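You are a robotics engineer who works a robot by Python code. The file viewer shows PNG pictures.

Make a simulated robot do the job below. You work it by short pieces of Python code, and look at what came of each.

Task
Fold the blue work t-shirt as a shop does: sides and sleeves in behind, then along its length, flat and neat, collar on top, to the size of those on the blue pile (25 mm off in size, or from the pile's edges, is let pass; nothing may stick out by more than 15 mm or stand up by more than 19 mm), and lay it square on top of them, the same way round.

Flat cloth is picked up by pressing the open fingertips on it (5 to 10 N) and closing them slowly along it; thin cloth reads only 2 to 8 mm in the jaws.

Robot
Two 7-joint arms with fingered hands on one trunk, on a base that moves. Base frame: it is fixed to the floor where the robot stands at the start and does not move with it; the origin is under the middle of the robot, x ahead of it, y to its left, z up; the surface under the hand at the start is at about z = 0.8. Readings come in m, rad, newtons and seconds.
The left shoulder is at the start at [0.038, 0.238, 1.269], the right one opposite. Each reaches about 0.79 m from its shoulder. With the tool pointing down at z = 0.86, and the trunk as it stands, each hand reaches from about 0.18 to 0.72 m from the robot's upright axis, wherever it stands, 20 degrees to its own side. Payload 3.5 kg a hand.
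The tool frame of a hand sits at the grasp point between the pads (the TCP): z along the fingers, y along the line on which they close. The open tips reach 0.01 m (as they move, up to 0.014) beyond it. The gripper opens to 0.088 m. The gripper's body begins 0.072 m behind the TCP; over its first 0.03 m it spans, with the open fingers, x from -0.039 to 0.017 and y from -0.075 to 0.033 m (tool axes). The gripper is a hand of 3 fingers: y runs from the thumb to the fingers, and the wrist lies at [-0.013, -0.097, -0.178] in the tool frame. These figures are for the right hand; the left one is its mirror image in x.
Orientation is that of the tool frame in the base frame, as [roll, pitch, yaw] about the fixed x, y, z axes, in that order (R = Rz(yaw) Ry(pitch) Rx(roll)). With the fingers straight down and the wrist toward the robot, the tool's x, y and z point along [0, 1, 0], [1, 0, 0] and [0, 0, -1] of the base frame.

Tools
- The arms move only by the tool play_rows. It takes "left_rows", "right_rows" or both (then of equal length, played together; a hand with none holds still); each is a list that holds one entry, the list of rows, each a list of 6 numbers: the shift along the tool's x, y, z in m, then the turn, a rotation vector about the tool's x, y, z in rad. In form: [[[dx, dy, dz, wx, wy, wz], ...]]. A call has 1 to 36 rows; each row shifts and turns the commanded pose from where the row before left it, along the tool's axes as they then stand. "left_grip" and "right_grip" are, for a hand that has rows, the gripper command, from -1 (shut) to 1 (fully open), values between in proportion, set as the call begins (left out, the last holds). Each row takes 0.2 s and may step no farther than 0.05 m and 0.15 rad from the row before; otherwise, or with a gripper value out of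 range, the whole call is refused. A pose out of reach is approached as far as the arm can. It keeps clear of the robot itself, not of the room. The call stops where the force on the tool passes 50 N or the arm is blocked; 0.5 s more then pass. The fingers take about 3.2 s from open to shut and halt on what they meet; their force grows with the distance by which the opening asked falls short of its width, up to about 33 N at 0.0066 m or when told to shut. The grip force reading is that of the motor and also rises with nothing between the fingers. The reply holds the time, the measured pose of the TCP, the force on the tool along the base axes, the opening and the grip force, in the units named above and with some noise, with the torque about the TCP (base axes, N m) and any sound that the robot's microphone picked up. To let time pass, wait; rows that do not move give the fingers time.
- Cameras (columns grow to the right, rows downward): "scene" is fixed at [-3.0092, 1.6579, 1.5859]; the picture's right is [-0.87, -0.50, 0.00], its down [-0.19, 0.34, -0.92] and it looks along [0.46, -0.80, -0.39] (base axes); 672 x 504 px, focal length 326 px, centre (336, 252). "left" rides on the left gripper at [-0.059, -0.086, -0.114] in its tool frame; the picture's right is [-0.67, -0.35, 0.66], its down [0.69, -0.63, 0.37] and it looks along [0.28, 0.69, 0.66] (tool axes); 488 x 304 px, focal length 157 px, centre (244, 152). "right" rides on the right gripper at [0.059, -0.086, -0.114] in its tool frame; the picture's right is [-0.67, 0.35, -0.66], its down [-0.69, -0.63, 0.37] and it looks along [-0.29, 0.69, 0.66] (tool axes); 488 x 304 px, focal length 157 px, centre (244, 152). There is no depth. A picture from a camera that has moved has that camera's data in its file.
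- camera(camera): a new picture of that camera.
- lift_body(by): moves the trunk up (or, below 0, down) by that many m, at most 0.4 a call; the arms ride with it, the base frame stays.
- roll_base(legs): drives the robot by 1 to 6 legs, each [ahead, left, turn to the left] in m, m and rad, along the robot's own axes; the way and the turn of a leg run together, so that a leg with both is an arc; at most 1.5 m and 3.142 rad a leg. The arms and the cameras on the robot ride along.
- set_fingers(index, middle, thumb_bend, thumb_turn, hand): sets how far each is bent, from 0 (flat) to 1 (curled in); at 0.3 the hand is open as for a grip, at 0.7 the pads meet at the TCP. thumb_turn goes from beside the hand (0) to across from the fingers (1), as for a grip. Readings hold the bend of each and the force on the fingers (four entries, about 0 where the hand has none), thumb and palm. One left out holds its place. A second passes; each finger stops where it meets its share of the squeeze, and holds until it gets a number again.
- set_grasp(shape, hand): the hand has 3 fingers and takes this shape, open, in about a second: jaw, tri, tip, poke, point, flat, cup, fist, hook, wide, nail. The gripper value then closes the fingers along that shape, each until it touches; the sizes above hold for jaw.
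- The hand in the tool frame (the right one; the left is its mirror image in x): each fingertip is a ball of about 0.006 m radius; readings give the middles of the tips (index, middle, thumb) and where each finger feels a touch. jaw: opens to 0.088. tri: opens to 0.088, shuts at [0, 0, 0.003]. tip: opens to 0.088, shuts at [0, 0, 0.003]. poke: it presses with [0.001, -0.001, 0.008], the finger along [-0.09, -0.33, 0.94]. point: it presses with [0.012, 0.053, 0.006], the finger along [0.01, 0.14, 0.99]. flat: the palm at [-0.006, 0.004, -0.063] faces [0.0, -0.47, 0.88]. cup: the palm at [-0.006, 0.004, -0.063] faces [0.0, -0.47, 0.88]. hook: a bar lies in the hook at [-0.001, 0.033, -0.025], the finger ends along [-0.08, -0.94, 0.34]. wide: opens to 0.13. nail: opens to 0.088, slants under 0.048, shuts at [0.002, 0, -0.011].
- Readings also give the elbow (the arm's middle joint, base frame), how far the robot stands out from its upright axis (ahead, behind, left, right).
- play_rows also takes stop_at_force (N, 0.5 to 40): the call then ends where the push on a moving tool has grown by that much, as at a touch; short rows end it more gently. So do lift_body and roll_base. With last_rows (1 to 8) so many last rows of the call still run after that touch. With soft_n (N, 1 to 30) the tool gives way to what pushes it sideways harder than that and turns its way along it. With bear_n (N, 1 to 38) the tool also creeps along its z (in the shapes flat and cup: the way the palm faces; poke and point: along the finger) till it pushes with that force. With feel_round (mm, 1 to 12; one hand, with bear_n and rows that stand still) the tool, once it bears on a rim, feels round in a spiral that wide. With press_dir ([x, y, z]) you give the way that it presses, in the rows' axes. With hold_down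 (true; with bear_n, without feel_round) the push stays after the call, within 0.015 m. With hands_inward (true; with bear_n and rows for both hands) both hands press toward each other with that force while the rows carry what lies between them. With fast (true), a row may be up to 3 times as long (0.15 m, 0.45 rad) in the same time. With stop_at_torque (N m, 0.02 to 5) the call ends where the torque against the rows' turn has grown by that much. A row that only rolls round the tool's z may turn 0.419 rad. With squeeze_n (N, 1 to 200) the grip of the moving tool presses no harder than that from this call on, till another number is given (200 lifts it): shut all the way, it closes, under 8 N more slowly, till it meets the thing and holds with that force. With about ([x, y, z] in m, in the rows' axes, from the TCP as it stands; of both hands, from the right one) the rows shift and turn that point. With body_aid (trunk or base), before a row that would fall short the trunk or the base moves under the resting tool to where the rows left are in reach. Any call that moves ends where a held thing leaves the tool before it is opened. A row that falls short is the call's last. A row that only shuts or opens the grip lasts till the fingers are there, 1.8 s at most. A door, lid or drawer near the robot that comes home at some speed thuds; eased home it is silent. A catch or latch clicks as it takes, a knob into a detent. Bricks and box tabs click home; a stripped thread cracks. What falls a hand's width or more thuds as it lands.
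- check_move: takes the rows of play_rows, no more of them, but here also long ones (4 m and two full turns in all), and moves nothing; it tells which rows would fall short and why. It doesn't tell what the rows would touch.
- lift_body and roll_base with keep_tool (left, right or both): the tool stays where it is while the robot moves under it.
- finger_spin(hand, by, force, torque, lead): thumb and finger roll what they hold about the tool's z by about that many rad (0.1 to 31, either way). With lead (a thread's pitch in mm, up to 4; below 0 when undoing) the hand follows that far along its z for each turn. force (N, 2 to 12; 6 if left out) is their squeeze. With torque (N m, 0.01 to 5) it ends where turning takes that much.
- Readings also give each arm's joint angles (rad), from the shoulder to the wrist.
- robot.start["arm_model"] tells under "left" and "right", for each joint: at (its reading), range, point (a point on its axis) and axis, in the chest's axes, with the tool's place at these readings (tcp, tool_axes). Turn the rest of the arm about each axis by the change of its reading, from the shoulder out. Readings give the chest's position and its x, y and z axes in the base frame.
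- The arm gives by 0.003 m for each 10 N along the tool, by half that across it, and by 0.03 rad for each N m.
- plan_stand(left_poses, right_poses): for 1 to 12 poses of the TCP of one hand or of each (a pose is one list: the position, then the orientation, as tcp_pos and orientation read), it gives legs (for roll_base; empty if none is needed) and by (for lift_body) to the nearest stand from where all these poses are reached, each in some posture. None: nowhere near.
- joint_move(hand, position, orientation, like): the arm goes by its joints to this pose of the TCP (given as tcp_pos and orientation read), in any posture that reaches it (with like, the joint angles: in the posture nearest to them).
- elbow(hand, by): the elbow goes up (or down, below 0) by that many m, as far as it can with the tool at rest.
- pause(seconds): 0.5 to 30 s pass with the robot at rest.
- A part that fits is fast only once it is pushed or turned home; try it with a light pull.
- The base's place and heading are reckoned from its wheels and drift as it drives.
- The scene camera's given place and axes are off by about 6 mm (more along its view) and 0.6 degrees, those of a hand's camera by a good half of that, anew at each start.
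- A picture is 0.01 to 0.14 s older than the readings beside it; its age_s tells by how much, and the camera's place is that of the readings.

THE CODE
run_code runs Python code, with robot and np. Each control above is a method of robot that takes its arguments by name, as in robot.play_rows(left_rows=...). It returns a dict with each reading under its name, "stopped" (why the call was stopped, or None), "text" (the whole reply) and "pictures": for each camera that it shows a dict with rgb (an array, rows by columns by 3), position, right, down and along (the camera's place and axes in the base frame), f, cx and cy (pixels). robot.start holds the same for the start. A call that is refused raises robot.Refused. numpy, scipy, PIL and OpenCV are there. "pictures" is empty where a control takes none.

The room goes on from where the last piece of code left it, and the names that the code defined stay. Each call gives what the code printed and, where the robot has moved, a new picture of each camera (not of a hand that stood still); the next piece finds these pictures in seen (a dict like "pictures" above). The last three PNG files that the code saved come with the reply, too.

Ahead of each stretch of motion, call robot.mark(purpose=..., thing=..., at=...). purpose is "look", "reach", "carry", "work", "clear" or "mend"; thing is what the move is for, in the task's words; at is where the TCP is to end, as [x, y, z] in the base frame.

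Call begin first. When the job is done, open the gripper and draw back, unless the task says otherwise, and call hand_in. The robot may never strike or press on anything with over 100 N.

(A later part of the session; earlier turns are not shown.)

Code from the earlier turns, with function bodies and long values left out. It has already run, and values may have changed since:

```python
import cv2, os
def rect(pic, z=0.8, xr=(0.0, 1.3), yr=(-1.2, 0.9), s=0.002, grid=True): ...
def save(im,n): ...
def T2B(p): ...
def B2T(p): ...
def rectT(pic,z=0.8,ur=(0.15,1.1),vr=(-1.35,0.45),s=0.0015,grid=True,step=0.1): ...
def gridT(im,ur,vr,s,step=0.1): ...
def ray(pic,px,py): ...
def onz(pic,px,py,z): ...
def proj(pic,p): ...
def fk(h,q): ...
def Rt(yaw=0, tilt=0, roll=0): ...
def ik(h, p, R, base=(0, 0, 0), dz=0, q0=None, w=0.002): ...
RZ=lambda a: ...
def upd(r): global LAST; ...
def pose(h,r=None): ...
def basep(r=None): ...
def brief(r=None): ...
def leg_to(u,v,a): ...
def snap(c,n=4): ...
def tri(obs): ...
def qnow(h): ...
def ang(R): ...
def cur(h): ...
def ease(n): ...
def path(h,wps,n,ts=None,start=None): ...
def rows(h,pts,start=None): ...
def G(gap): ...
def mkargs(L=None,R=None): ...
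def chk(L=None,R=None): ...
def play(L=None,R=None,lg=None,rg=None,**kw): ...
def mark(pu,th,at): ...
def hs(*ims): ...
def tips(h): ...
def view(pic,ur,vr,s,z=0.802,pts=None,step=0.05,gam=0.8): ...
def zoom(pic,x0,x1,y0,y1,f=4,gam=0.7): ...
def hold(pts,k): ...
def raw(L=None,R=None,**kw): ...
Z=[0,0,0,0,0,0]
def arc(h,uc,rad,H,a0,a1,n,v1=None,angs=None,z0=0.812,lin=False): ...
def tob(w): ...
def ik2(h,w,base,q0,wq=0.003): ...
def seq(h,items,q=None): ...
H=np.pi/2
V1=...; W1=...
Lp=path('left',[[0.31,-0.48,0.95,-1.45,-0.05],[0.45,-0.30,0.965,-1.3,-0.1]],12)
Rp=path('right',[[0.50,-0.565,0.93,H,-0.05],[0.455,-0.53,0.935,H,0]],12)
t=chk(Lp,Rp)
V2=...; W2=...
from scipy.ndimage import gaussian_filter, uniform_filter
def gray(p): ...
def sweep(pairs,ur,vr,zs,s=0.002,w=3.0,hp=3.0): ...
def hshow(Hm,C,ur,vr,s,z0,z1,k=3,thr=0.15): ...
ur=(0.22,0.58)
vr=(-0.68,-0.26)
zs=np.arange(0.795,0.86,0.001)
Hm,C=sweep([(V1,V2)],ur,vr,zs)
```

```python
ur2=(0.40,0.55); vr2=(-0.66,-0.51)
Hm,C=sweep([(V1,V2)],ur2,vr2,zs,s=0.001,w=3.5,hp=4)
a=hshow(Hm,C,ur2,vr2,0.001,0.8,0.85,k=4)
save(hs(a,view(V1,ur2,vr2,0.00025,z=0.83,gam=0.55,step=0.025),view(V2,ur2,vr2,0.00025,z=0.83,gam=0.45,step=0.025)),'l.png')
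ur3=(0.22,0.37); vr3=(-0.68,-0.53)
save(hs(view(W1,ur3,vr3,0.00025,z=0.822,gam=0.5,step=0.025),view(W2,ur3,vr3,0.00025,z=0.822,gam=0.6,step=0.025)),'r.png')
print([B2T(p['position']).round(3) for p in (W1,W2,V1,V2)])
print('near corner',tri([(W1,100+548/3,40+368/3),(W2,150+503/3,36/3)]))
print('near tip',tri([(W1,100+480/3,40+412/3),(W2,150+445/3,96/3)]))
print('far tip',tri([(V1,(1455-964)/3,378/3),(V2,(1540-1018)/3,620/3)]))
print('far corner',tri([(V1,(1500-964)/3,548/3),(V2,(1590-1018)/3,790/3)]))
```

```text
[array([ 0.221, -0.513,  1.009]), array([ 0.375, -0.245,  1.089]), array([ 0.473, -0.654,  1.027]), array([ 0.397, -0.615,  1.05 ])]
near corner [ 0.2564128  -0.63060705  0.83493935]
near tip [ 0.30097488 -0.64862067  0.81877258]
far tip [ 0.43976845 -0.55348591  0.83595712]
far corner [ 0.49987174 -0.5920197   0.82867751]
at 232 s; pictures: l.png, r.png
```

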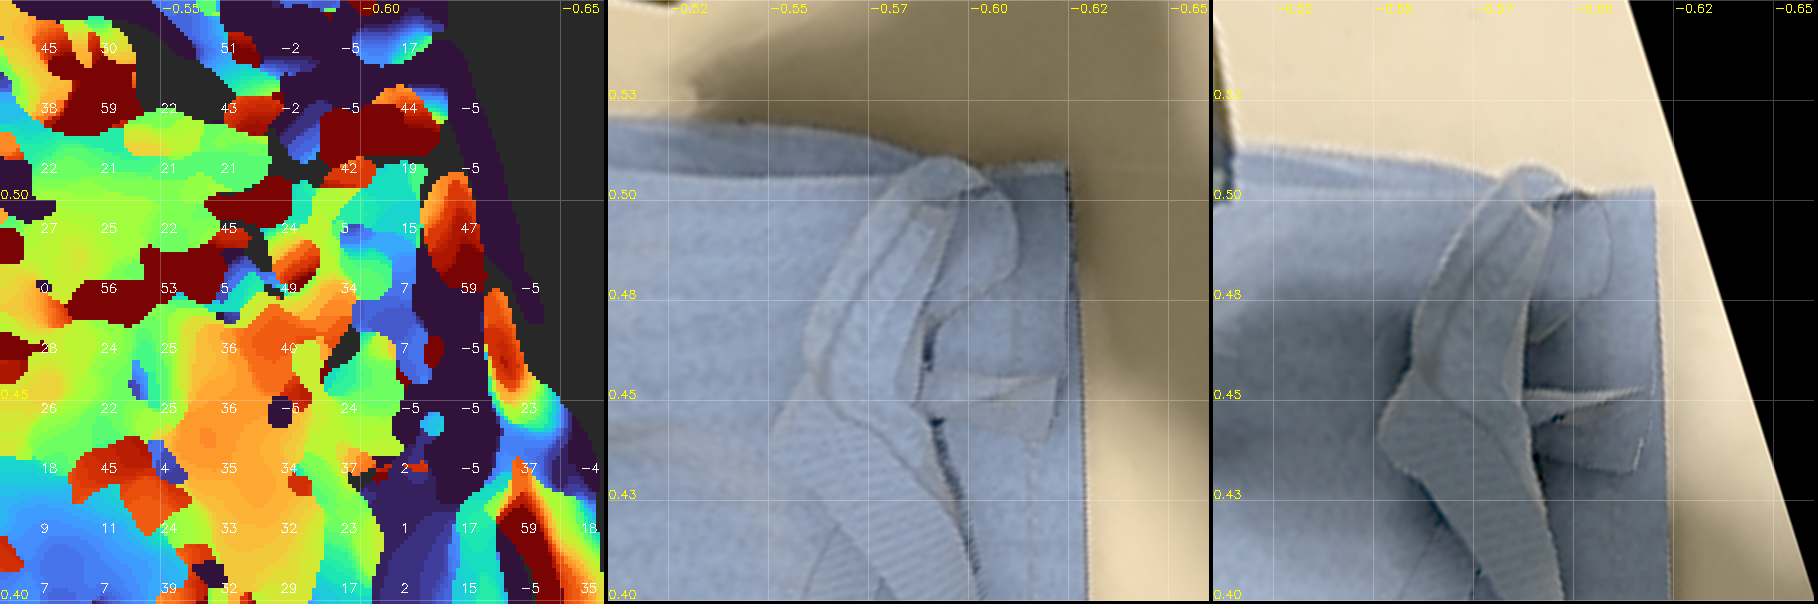

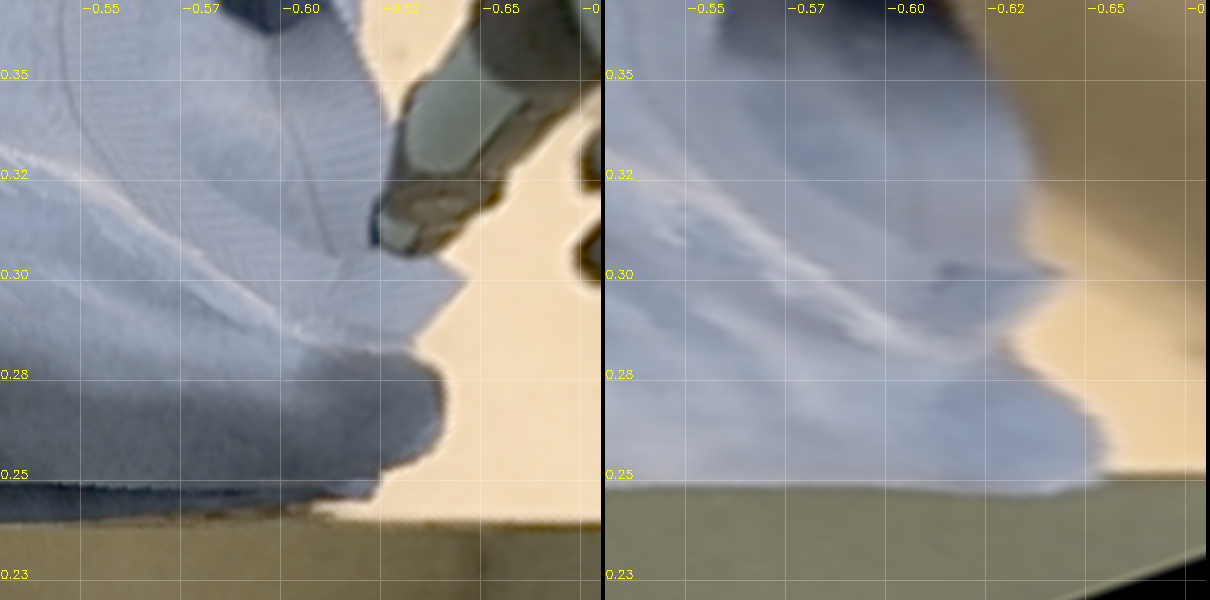

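```python
Lp=path('left',[[0.33,-0.50,0.92,-1.5,-0.03],[0.27,-0.612,0.865,-H,0],[0.266,-0.618,0.8255,-H,0]],14)
Rp=path('right',[[0.48,-0.57,0.90,H,0],[0.492,-0.584,0.86,H,0],[0.492,-0.584,0.8255,H,0]],14)
t=chk(Lp,Rp)
if 'short' not in t:
    mark('mend','shoulders of the blue work t-shirt, to open the lumpy fold',[0.266,-0.618,0.8255])
    r=play(Lp,Rp,lg=0.042,rg=0.046); print(tips('left').round(4),tips('right').round(4))
    save(hs(zoom(snap('left'),170,320,110,280,5,0.5),zoom(snap('right'),160,310,100,270,5,0.5)),'r.png')
```

```text
left_rows max step 0.044 0.032
right_rows max step 0.014 0.002
every row is in reach
left fingertips at the last pose, as now bent (base frame): [[0.471, -0.505, 0.822], [0.484, -0.5, 0.823], [0.46, -0.463, 0.823]]
right fingertips at the last pose, as now bent (base frame): [[0.655, -0.355, 0.822], [0.668, -0.35, 0.822], [0.674, -0.393, 0.823]]
t 236.3 stopped None base [-0.002 -0.398  0.006] chest z 1.1812
left [ 0.267  -0.6177  0.826 ] roll,tilt,yaw [ 0.     0.004 -1.571] F [-1.3  1.8  0.3] gap 0.0403 gf 0.1 ff [0.0, 0.0, 0.0, 0.0, 0.0, 0.1] elb [ 0.285 -0.232  0.997] q [1.035, 0.0, -1.312, 1.58, 1.127, -1.196, 0.457]
right [ 0.4921 -0.5845  0.8251] roll,tilt,yaw [0.    0.002 1.569] F [-1.4  0.4  2.3] gap 0.0449 gf 0.1 ff [0.0, 0.1, 0.0, 0.0, 0.0, 0.0] elb [ 0.241 -0.802  1.004] q [0.702, 0.724, -0.55, 1.442, 1.941, -1.576, -0.642]
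[[ 0.2624 -0.6448  0.8226]
 [ 0.2763 -0.6455  0.8238]
 [ 0.2668 -0.5907  0.8231]] [[ 0.4866 -0.5556  0.8224]
 [ 0.5014 -0.5557  0.822 ]
 [ 0.4926 -0.6144  0.8237]]
at 236 s; pictures: scene, right, left, r.png
```

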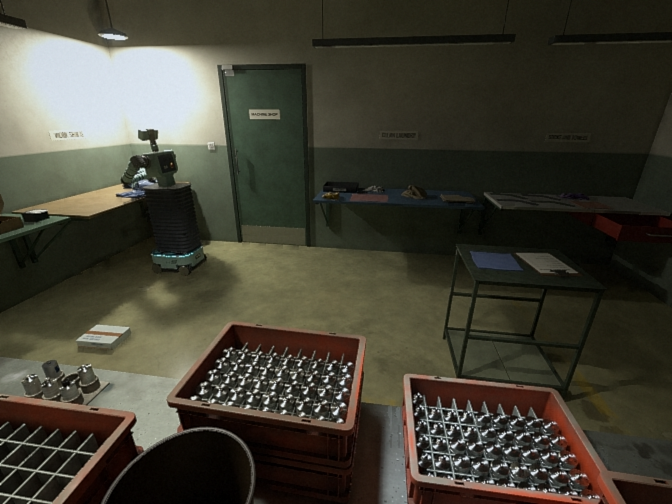

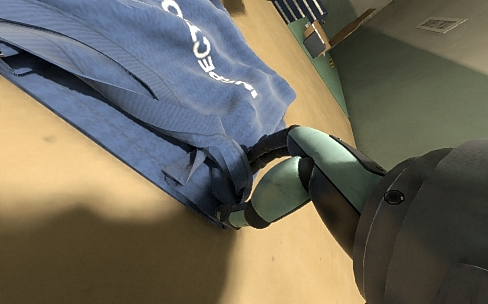

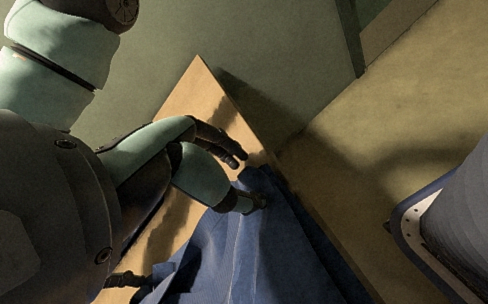

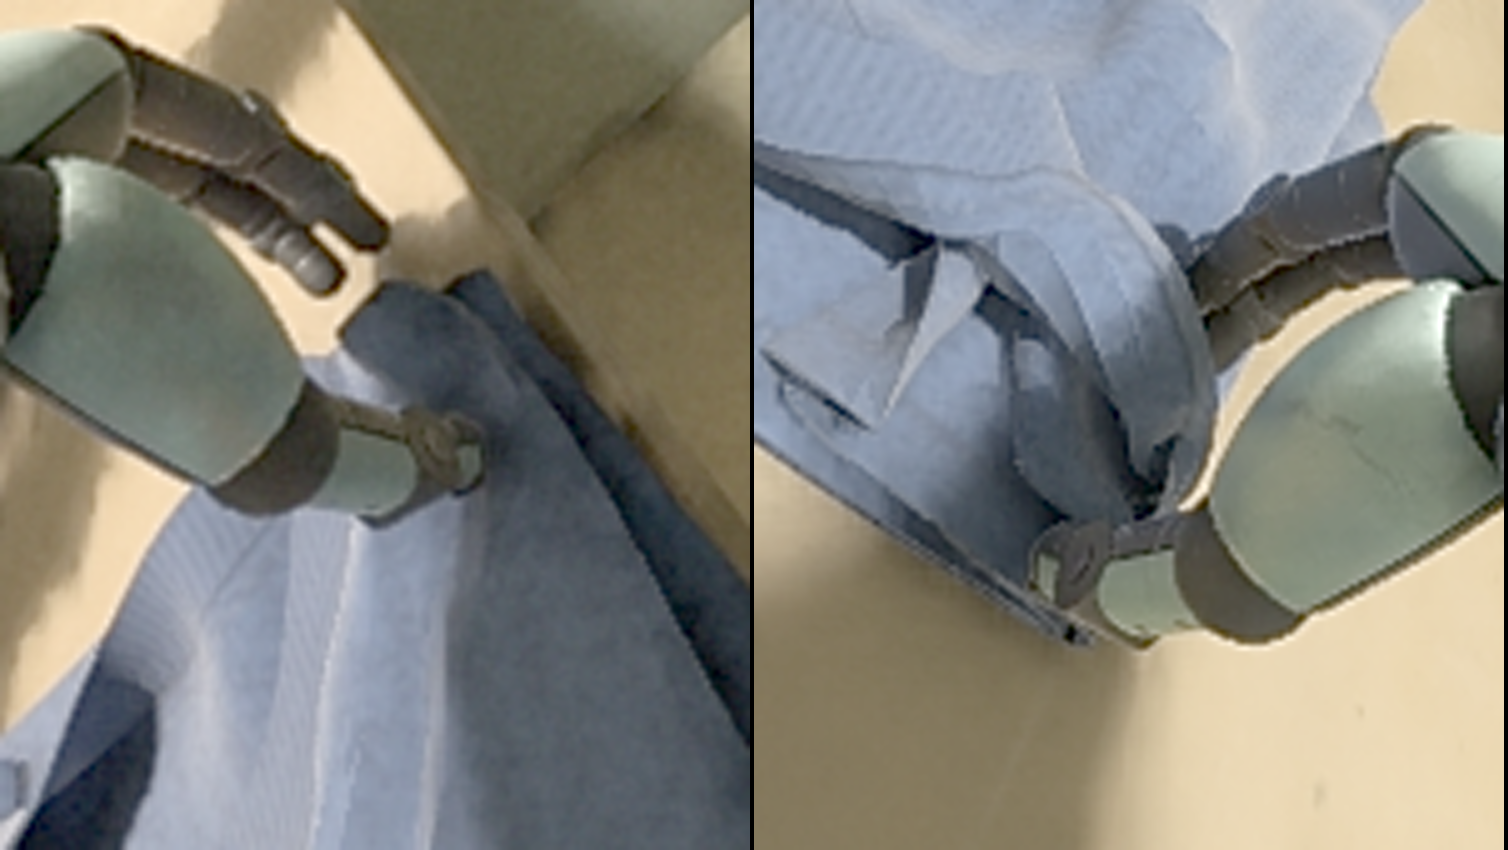

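```python
r=raw([[0,-0.0026,0.0004,0,0,0]]*7+[Z]*3,[[0,0.002,0,0,0,0]]*7+[Z]*3,left_grip=-1,right_grip=-1,squeeze_n=15)
print(r['left_fingertips'],r['right_fingertips'])
A=hs(zoom(snap('left'),170,320,110,280,4,0.5),zoom(snap('right'),160,310,100,270,4,0.5))
Lp=path('left',[[0.267,-0.59,0.845,-H,0],[0.268,-0.545,0.885,-H,0]],6); Rp=path('right',[[0.493,-0.56,0.845,H,0],[0.494,-0.52,0.885,H,0]],6)
r=play(Lp,Rp)
save(A,'l.png'); save(hs(zoom(snap('left'),100,420,40,304,3,0.55),zoom(snap('right'),0,320,0,304,3,0.55)),'r.png')
```

```text
t 238.9 stopped None base [-0.002 -0.398  0.006] chest z 1.1808
left [ 0.2671 -0.5995  0.8237] roll,tilt,yaw [ 0.     0.004 -1.571] F [-0.5 -0.5 -0.6] gap 0.0 gf 15.0 ff [0.0, 0.0, 0.0, 0.0, 0.1, 0.0] elb [ 0.288 -0.214  0.993] q [1.018, 0.058, -1.318, 1.648, 1.122, -1.203, 0.466]
right [ 0.492  -0.5709  0.8257] roll,tilt,yaw [0.    0.002 1.569] F [-1.2 -0.7  2.7] gap 0.0 gf 15.0 ff [0.1, 0.0, 0.0, 0.0, 0.0, 0.0] elb [ 0.244 -0.794  1.   ] q [0.707, 0.693, -0.543, 1.45, 1.913, -1.585, -0.611]
[[-0.0051, 0.0034, 0.0043], [0.0089, 0.0028, 0.0038], [0.0013, -0.0099, 0.0039]] [[0.0049, 0.0032, 0.0031], [-0.01, 0.0019, 0.0042], [0.0001, -0.0124, 0.0037]]
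t 241.6 stopped None base [-0.002 -0.398  0.006] chest z 1.181
left [ 0.2678 -0.5451  0.8852] roll,tilt,yaw [-0.002 -0.004 -1.571] F [-1.1  1.6 -2. ] gap 0.0 gf 14.3 ff [0.1, 0.0, 0.0, 0.0, 0.1, 0.1] elb [ 0.312 -0.167  1.018] q [1.079, 0.236, -1.239, 1.946, 1.265, -1.372, 0.611]
right [ 0.4941 -0.5197  0.8846] roll,tilt,yaw [0.    0.002 1.569] F [-0.4 -0.5  1.3] gap 0.0 gf 14.3 ff [0.0, 0.1, 0.0, 0.0, 0.0, 0.1] elb [ 0.272 -0.782  1.022] q [0.834, 0.682, -0.602, 1.553, 1.93, -1.611, -0.387]
at 242 s; pictures: scene, right, left, l.png, r.png
```

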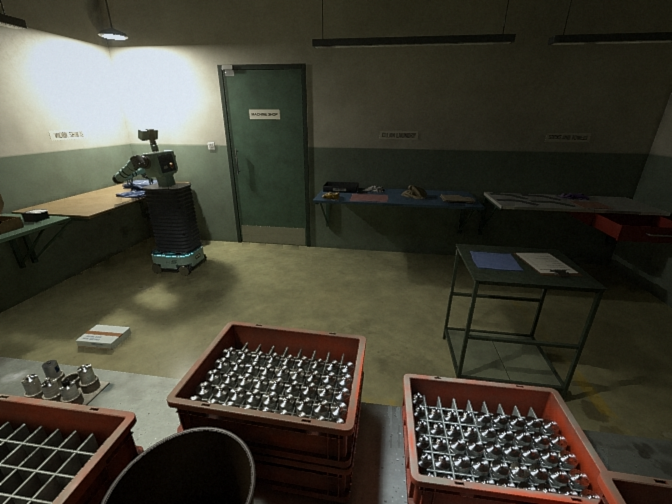

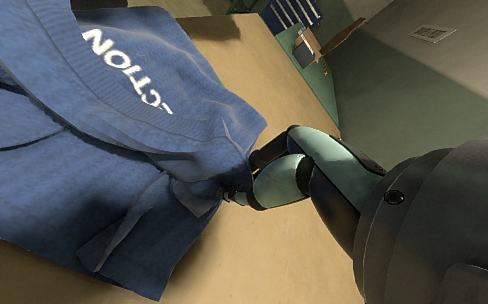

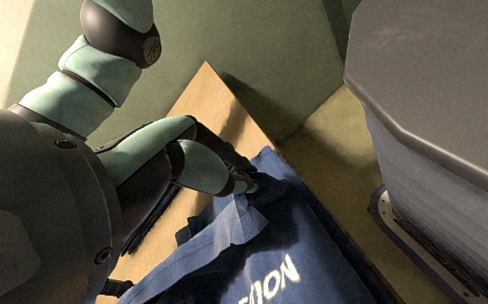

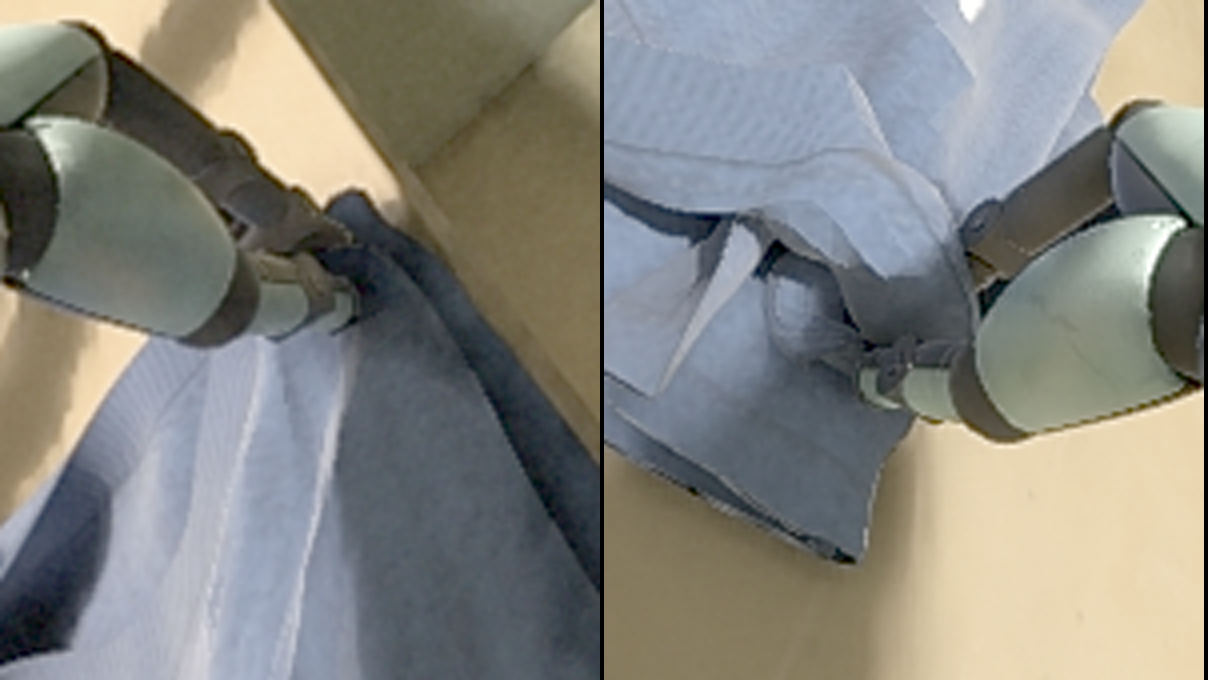

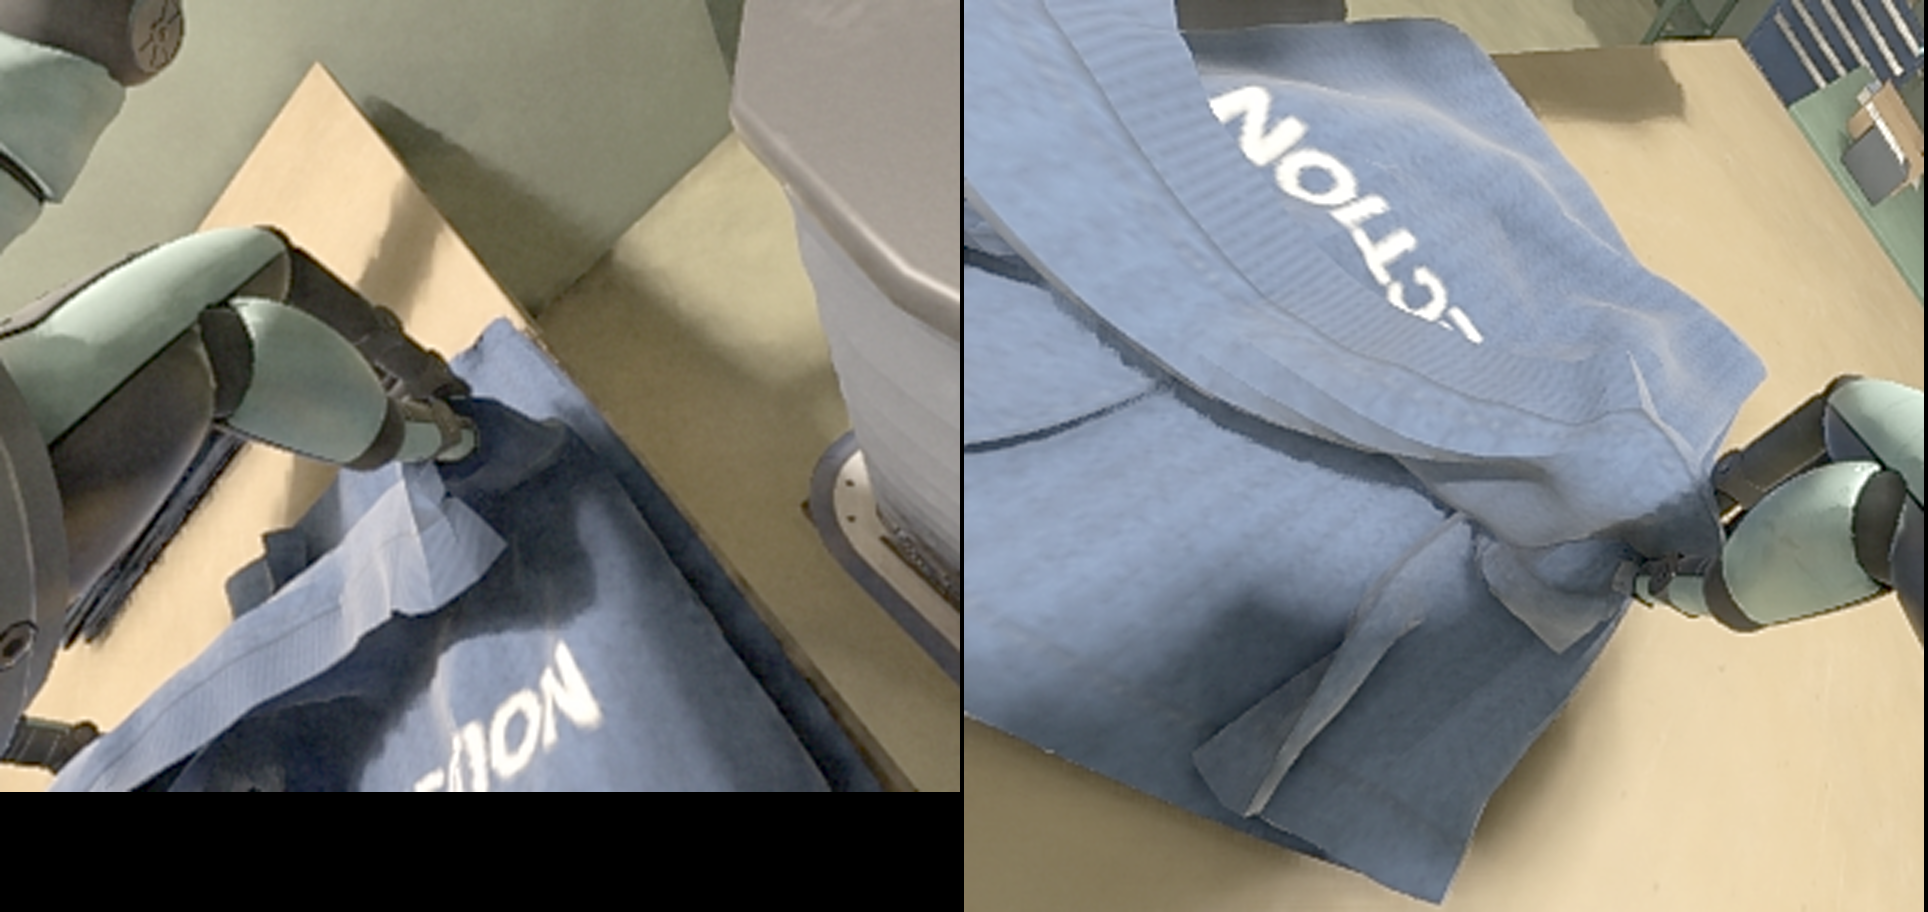

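```python
Lp=path('left',[[0.272,-0.36,1.06,-H,0],[0.274,-0.31,1.085,-H,0],[0.275,-0.26,1.07,-H,0]],16); Rp=path('right',[[0.50,-0.352,1.05,H,0],[0.503,-0.31,1.078,H,0],[0.504,-0.262,1.065,H,0]],16)
t=chk(Lp,Rp)
if 'short' not in t:
    r=play(Lp,Rp)
    r=upd(robot.roll_base(legs=[leg_to(0.0,-0.11,0.0)],keep_tool='both')); brief(); print(r['left_fingertips'],r['right_fingertips'])
    save(hs(zoom(snap('left'),100,420,40,304,3,0.55),zoom(snap('right'),0,320,0,304,3,0.55)),'r.png')
```

```text
left_rows max step 0.031 0.001
right_rows max step 0.029 0.0
every row is in reach
left fingertips at the last pose, as now bent (base frame): [[0.343, -0.151, 1.065], [0.356, -0.145, 1.065], [0.345, -0.137, 1.065]]
right fingertips at the last pose, as now bent (base frame): [[0.556, -0.068, 1.062], [0.572, -0.063, 1.06], [0.565, -0.079, 1.061]]
t 246.6 stopped None base [-0.002 -0.398  0.006] chest z 1.1817
left [ 0.2743 -0.2574  1.069 ] roll,tilt,yaw [ 0.004  0.004 -1.569] F [-0.8  1.5 -0.3] gap 0.0 gf 15.5 ff [0.0, 0.0, 0.0, 0.0, 0.0, 0.0] elb [0.221 0.081 1.107] q [0.806, 1.11, -0.25, 2.519, 2.361, -1.712, 0.401]
right [ 0.502  -0.2625  1.0648] roll,tilt,yaw [-0.007  0.     1.578] F [-0.8  2.8  1.3] gap 0.0 gf 15.2 ff [0.0, 0.1, 0.0, 0.0, 0.0, 0.0] elb [ 0.362 -0.588  1.152] q [1.508, 0.211, -0.763, 1.145, 1.932, -1.63, 0.021]
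t 253.5 stopped None base [ 0.004 -0.107 -0.008] chest z 1.1814
left [ 0.2737 -0.2583  1.069 ] roll,tilt,yaw [ 0.000e+00  1.000e-03 -1.574e+00] F [ 0.4  1.4 -1.3] gap 0.0 gf 14.8 ff [0.0, 0.0, 0.1, 0.0, 0.0, 0.0] elb [0.351 0.074 1.097] q [1.346, 0.145, -0.824, 2.016, 1.768, -1.869, 0.925]
right [ 0.5018 -0.2636  1.0655] roll,tilt,yaw [ 0.002 -0.     1.565] F [-0.5  0.6  0.1] gap 0.0 gf 15.4 ff [0.0, 0.0, 0.0, 0.1, 0.0, 0.0] elb [ 0.304 -0.52   1.127] q [1.147, 0.887, -0.552, 1.6, 2.353, -1.871, -0.101]
[[-0.0051, 0.0034, 0.0043], [0.0084, 0.002, 0.0046], [0.0013, -0.0099, 0.0039]] [[0.0061, 0.0024, 0.0032], [-0.0112, 0.0003, 0.005], [0.0017, -0.0121, 0.0034]]
at 254 s; pictures: scene, right, left, r.png
```

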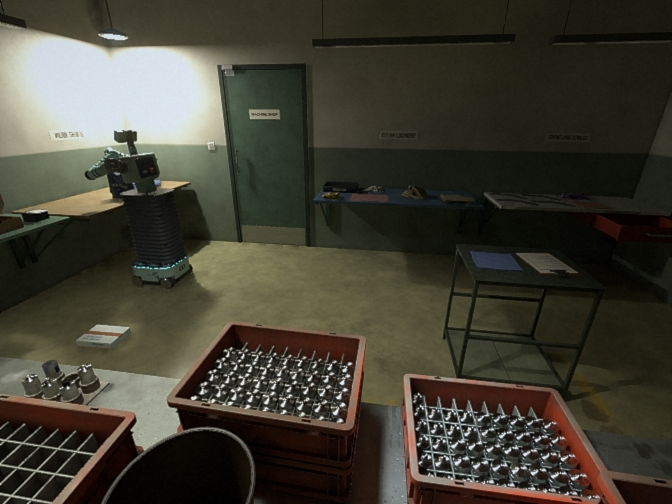

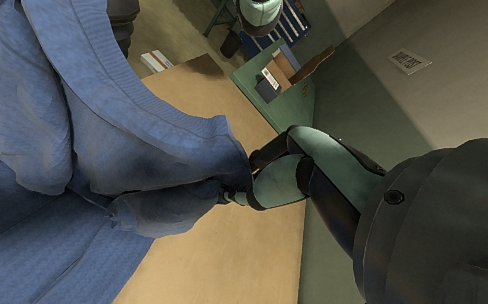

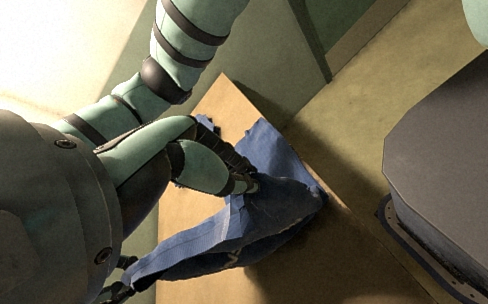

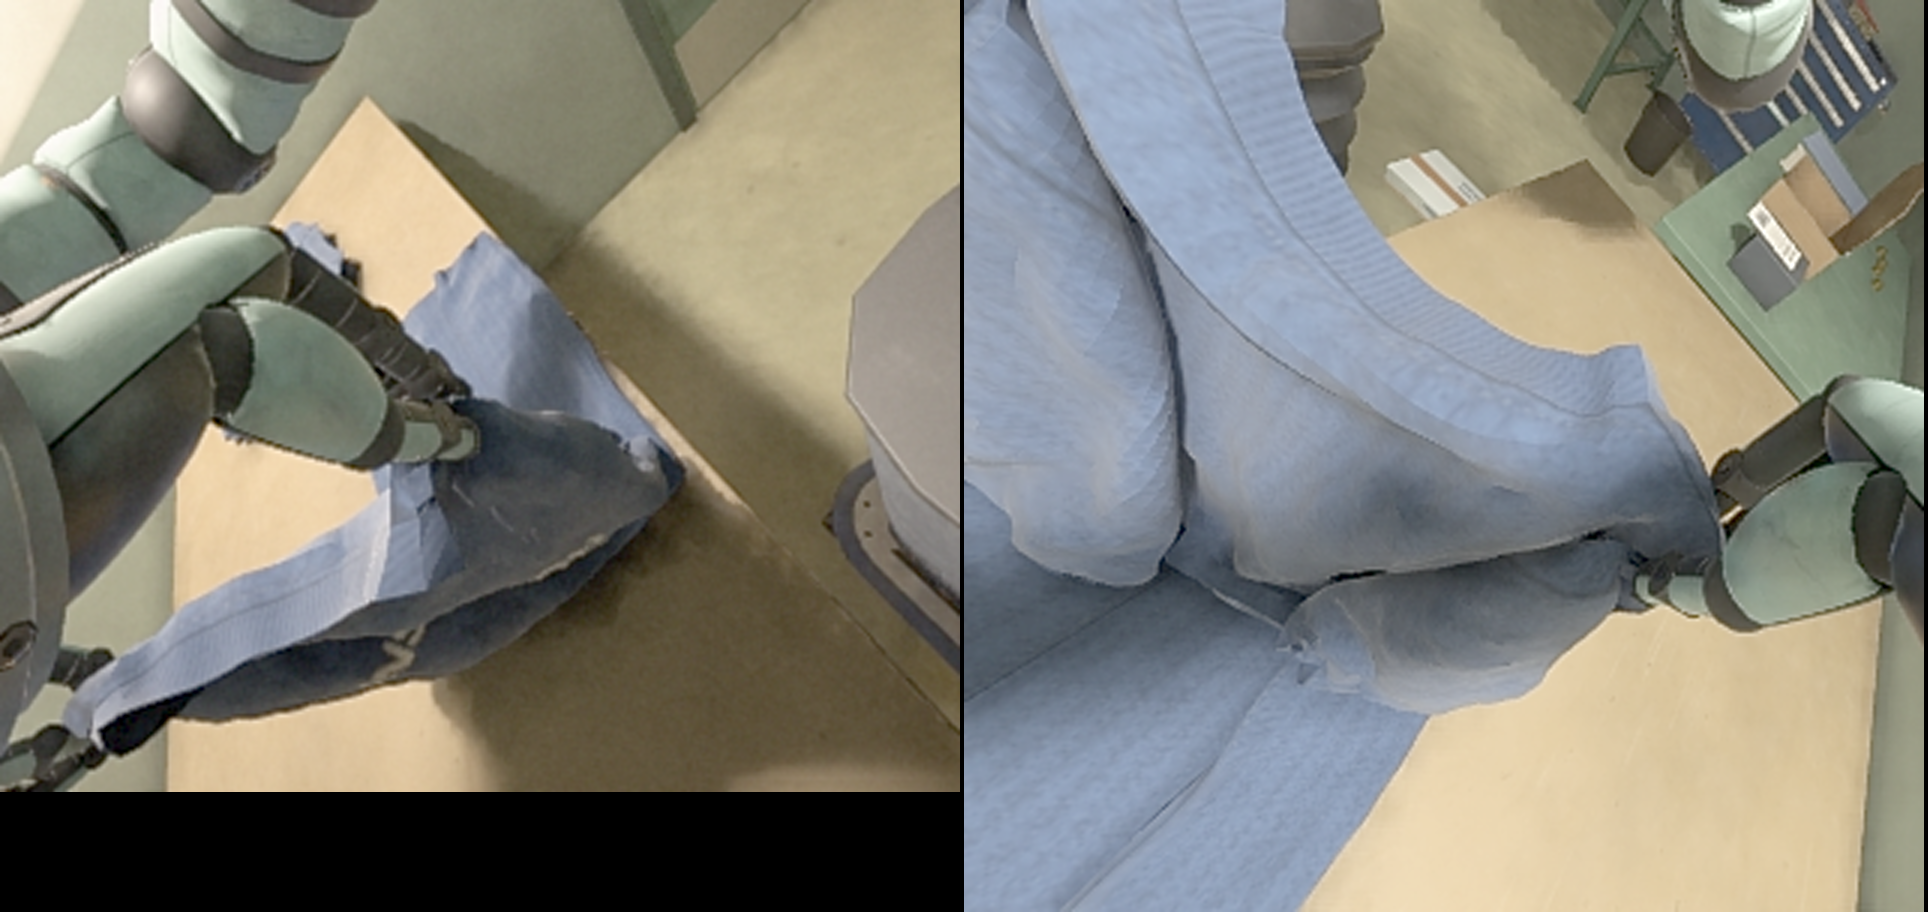

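```python
Lp=path('left',[[0.275,-0.15,1.03,-H,0],[0.275,-0.055,0.95,-H,0],[0.275,0.005,0.862,-H,0]],16); Rp=path('right',[[0.505,-0.155,1.025,H,0],[0.507,-0.065,0.947,H,0],[0.508,-0.007,0.862,H,0]],16)
t=chk(Lp,Rp)
if 'short' not in t:
    r=play(Lp,Rp); print(r['left_fingertips'],r['right_fingertips'])
    La=snap('left'); Ra=snap('right')
    save(hs(zoom(La,100,420,0,304,3,0.55),zoom(Ra,0,320,0,304,3,0.55)),'r.png')
    save(hs(view(La,(0.2,0.62),(-0.7,0.12),0.001,z=0.81),view(Ra,(0.2,0.62),(-0.3,0.12),0.001,z=0.81)),'l.png')
```

```text
left_rows max step 0.03 0.001
right_rows max step 0.03 0.001
every row is in reach
left fingertips at the last pose, as now bent (base frame): [[0.25, 0.097, 0.858], [0.263, 0.103, 0.858], [0.252, 0.112, 0.857]]
right fingertips at the last pose, as now bent (base frame): [[0.471, 0.175, 0.859], [0.487, 0.18, 0.857], [0.481, 0.164, 0.858]]
t 258.2 stopped None base [ 0.004 -0.107 -0.008] chest z 1.1813
left [0.2749 0.0058 0.862 ] roll,tilt,yaw [ 0.002  0.002 -1.572] F [-0.1 -0.4 -2.6] gap 0.0 gf 15.2 ff [0.0, 0.0, 0.0, 0.1, 0.0, 0.0] elb [0.123 0.323 0.956] q [0.248, 0.761, -0.52, 2.384, 1.614, -1.656, -0.028]
right [ 0.5083 -0.0054  0.8615] roll,tilt,yaw [-0.003 -0.002  1.574] F [ 0.4 -0.3  1.3] gap 0.0 gf 15.4 ff [0.0, 0.1, 0.1, 0.0, 0.0, 0.0] elb [ 0.322 -0.313  1.034] q [1.122, 0.133, -0.801, 1.059, 1.628, -1.381, -0.356]
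[[-0.0051, 0.0034, 0.0043], [0.0084, 0.002, 0.0046], [0.0013, -0.0099, 0.0039]] [[0.0061, 0.0024, 0.0032], [-0.0112, 0.0003, 0.005], [0.0017, -0.0121, 0.0034]]
at 258 s; pictures: scene, right, left, r.png, l.png
```

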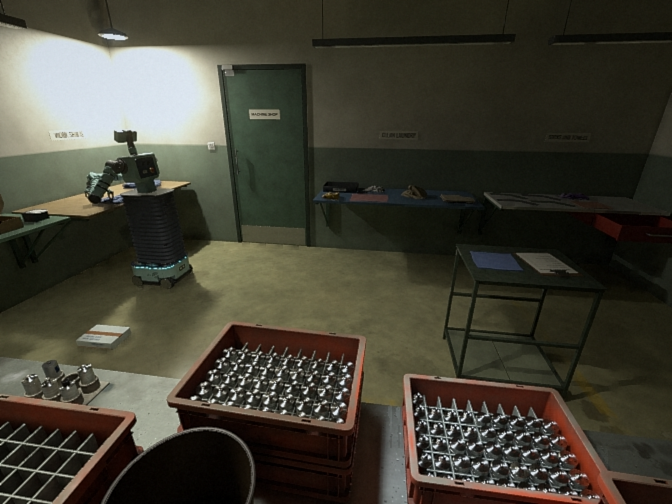

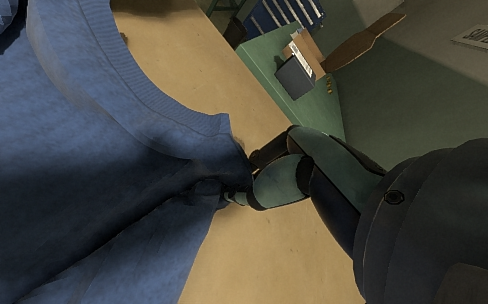

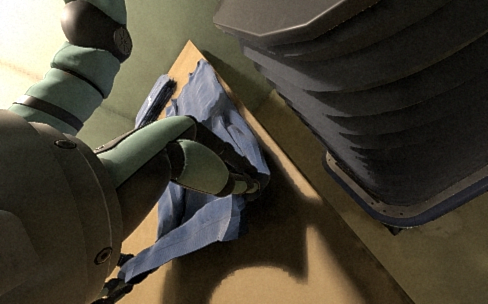

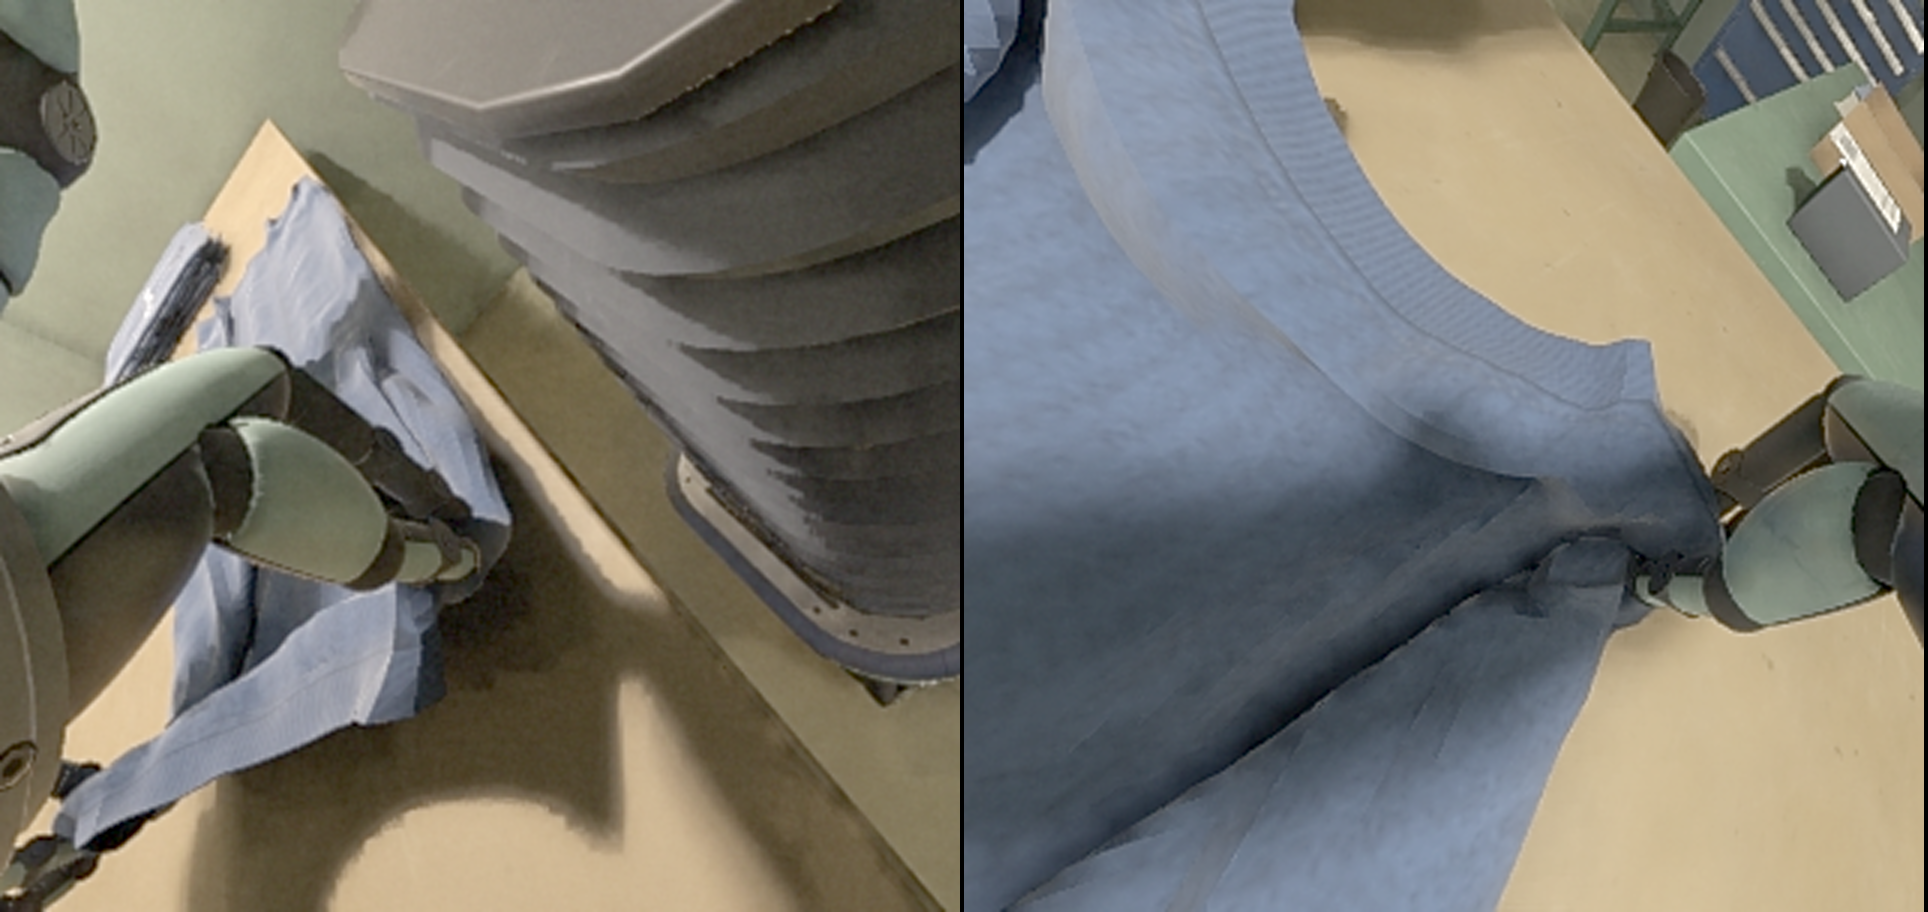

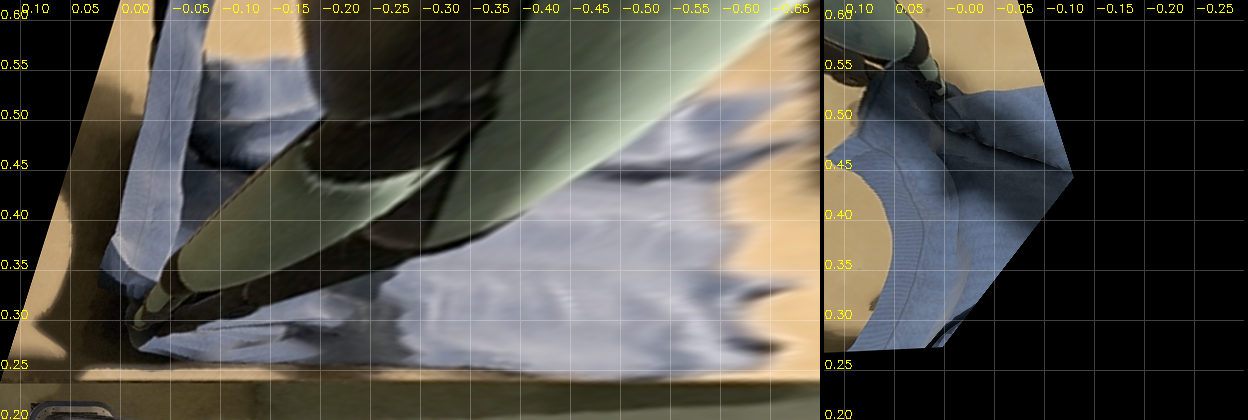

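```python
Lp=path('left',[[0.275,0.018,0.835,-H,0],[0.275,0.021,0.820,-H,0]],5); Rp=path('right',[[0.509,0.006,0.835,H,0],[0.509,0.009,0.820,H,0]],5)
r=play(Lp,Rp)
Lp=np.vstack([[cur('left')]*4,path('left',[[0.275,0.035,0.835,-H,0],[0.30,0.05,0.90,-1.35,-0.05],[0.38,0.03,0.975,-0.8,-0.12]],12)])
Rp=np.vstack([[cur('right')]*4,path('right',[[0.509,0.022,0.835,H,0],[0.515,0.0,0.90,H,0],[0.50,-0.24,0.97,1.45,-0.1]],12,ts=[0,0.12,0.35,1])])
t=chk(Lp,Rp)
if 'short' not in t:
    r=play(Lp,Rp,lg=0.04,rg=0.04)
    La=snap('left',6); Ra=snap('right',6)
    save(hs(zoom(La,170,488,0,304,3,0.55),zoom(Ra,0,320,0,304,3,0.55)),'r.png')
    save(hs(view(La,(0.2,0.62),(-0.42,0.12),0.0007,z=0.815),view(Ra,(0.2,0.62),(-0.42,0.12),0.0007,z=0.815)),'l.png')
```

```text
t 259.8 stopped None base [ 0.005 -0.107 -0.008] chest z 1.1812
left [0.2745 0.0201 0.8204] roll,tilt,yaw [ 0.003  0.004 -1.573] F [ 0.4 -0.   2.5] gap 0.0 gf 14.8 ff [0.0, 0.0, 0.0, 0.0, 0.1, 0.0] elb [0.09  0.32  0.945] q [0.133, 0.731, -0.496, 2.29, 1.553, -1.595, -0.225]
right [0.509  0.0094 0.8212] roll,tilt,yaw [-0.002 -0.002  1.566] F [-1.2 -1.   4.2] gap 0.0 gf 15.0 ff [0.0, 0.0, 0.0, 0.0, 0.0, 0.0] elb [ 0.314 -0.287  1.028] q [1.114, 0.04, -0.805, 0.878, 1.58, -1.279, -0.492]
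left_rows max step 0.023 0.099
right_rows max step 0.043 0.03
every row is in reach
left fingertips at the last pose, as now bent (base frame): [[0.345, 0.156, 0.969], [0.35, 0.169, 0.97], [0.336, 0.168, 0.971]]
right fingertips at the last pose, as now bent (base frame): [[0.547, -0.047, 0.964], [0.564, -0.044, 0.963], [0.555, -0.059, 0.965]]
t 265.6 stopped None base [ 0.005 -0.107 -0.008] chest z 1.1807
left [0.3807 0.0302 0.9737] roll,tilt,yaw [-0.003 -0.124 -0.801] F [ 1.5 -0.2 -0.4] gap 0.0397 gf 0.0 ff [0.0, 0.1, 0.1, 0.1, 0.0, 0.1] elb [0.238 0.339 1.053] q [0.745, 0.944, -0.529, 2.363, 1.682, -1.847, 1.04]
right [ 0.5009 -0.24    0.9681] roll,tilt,yaw [ 0.003 -0.1    1.45 ] F [-0.7 -1.1 -0.4] gap 0.0403 gf 0.1 ff [0.0, 0.1, 0.0, 0.1, 0.0, 0.0] elb [ 0.297 -0.504  1.076] q [1.012, 0.782, -0.632, 1.651, 2.018, -1.733, -0.056]
at 266 s; pictures: scene, right, left, r.png, l.png
```

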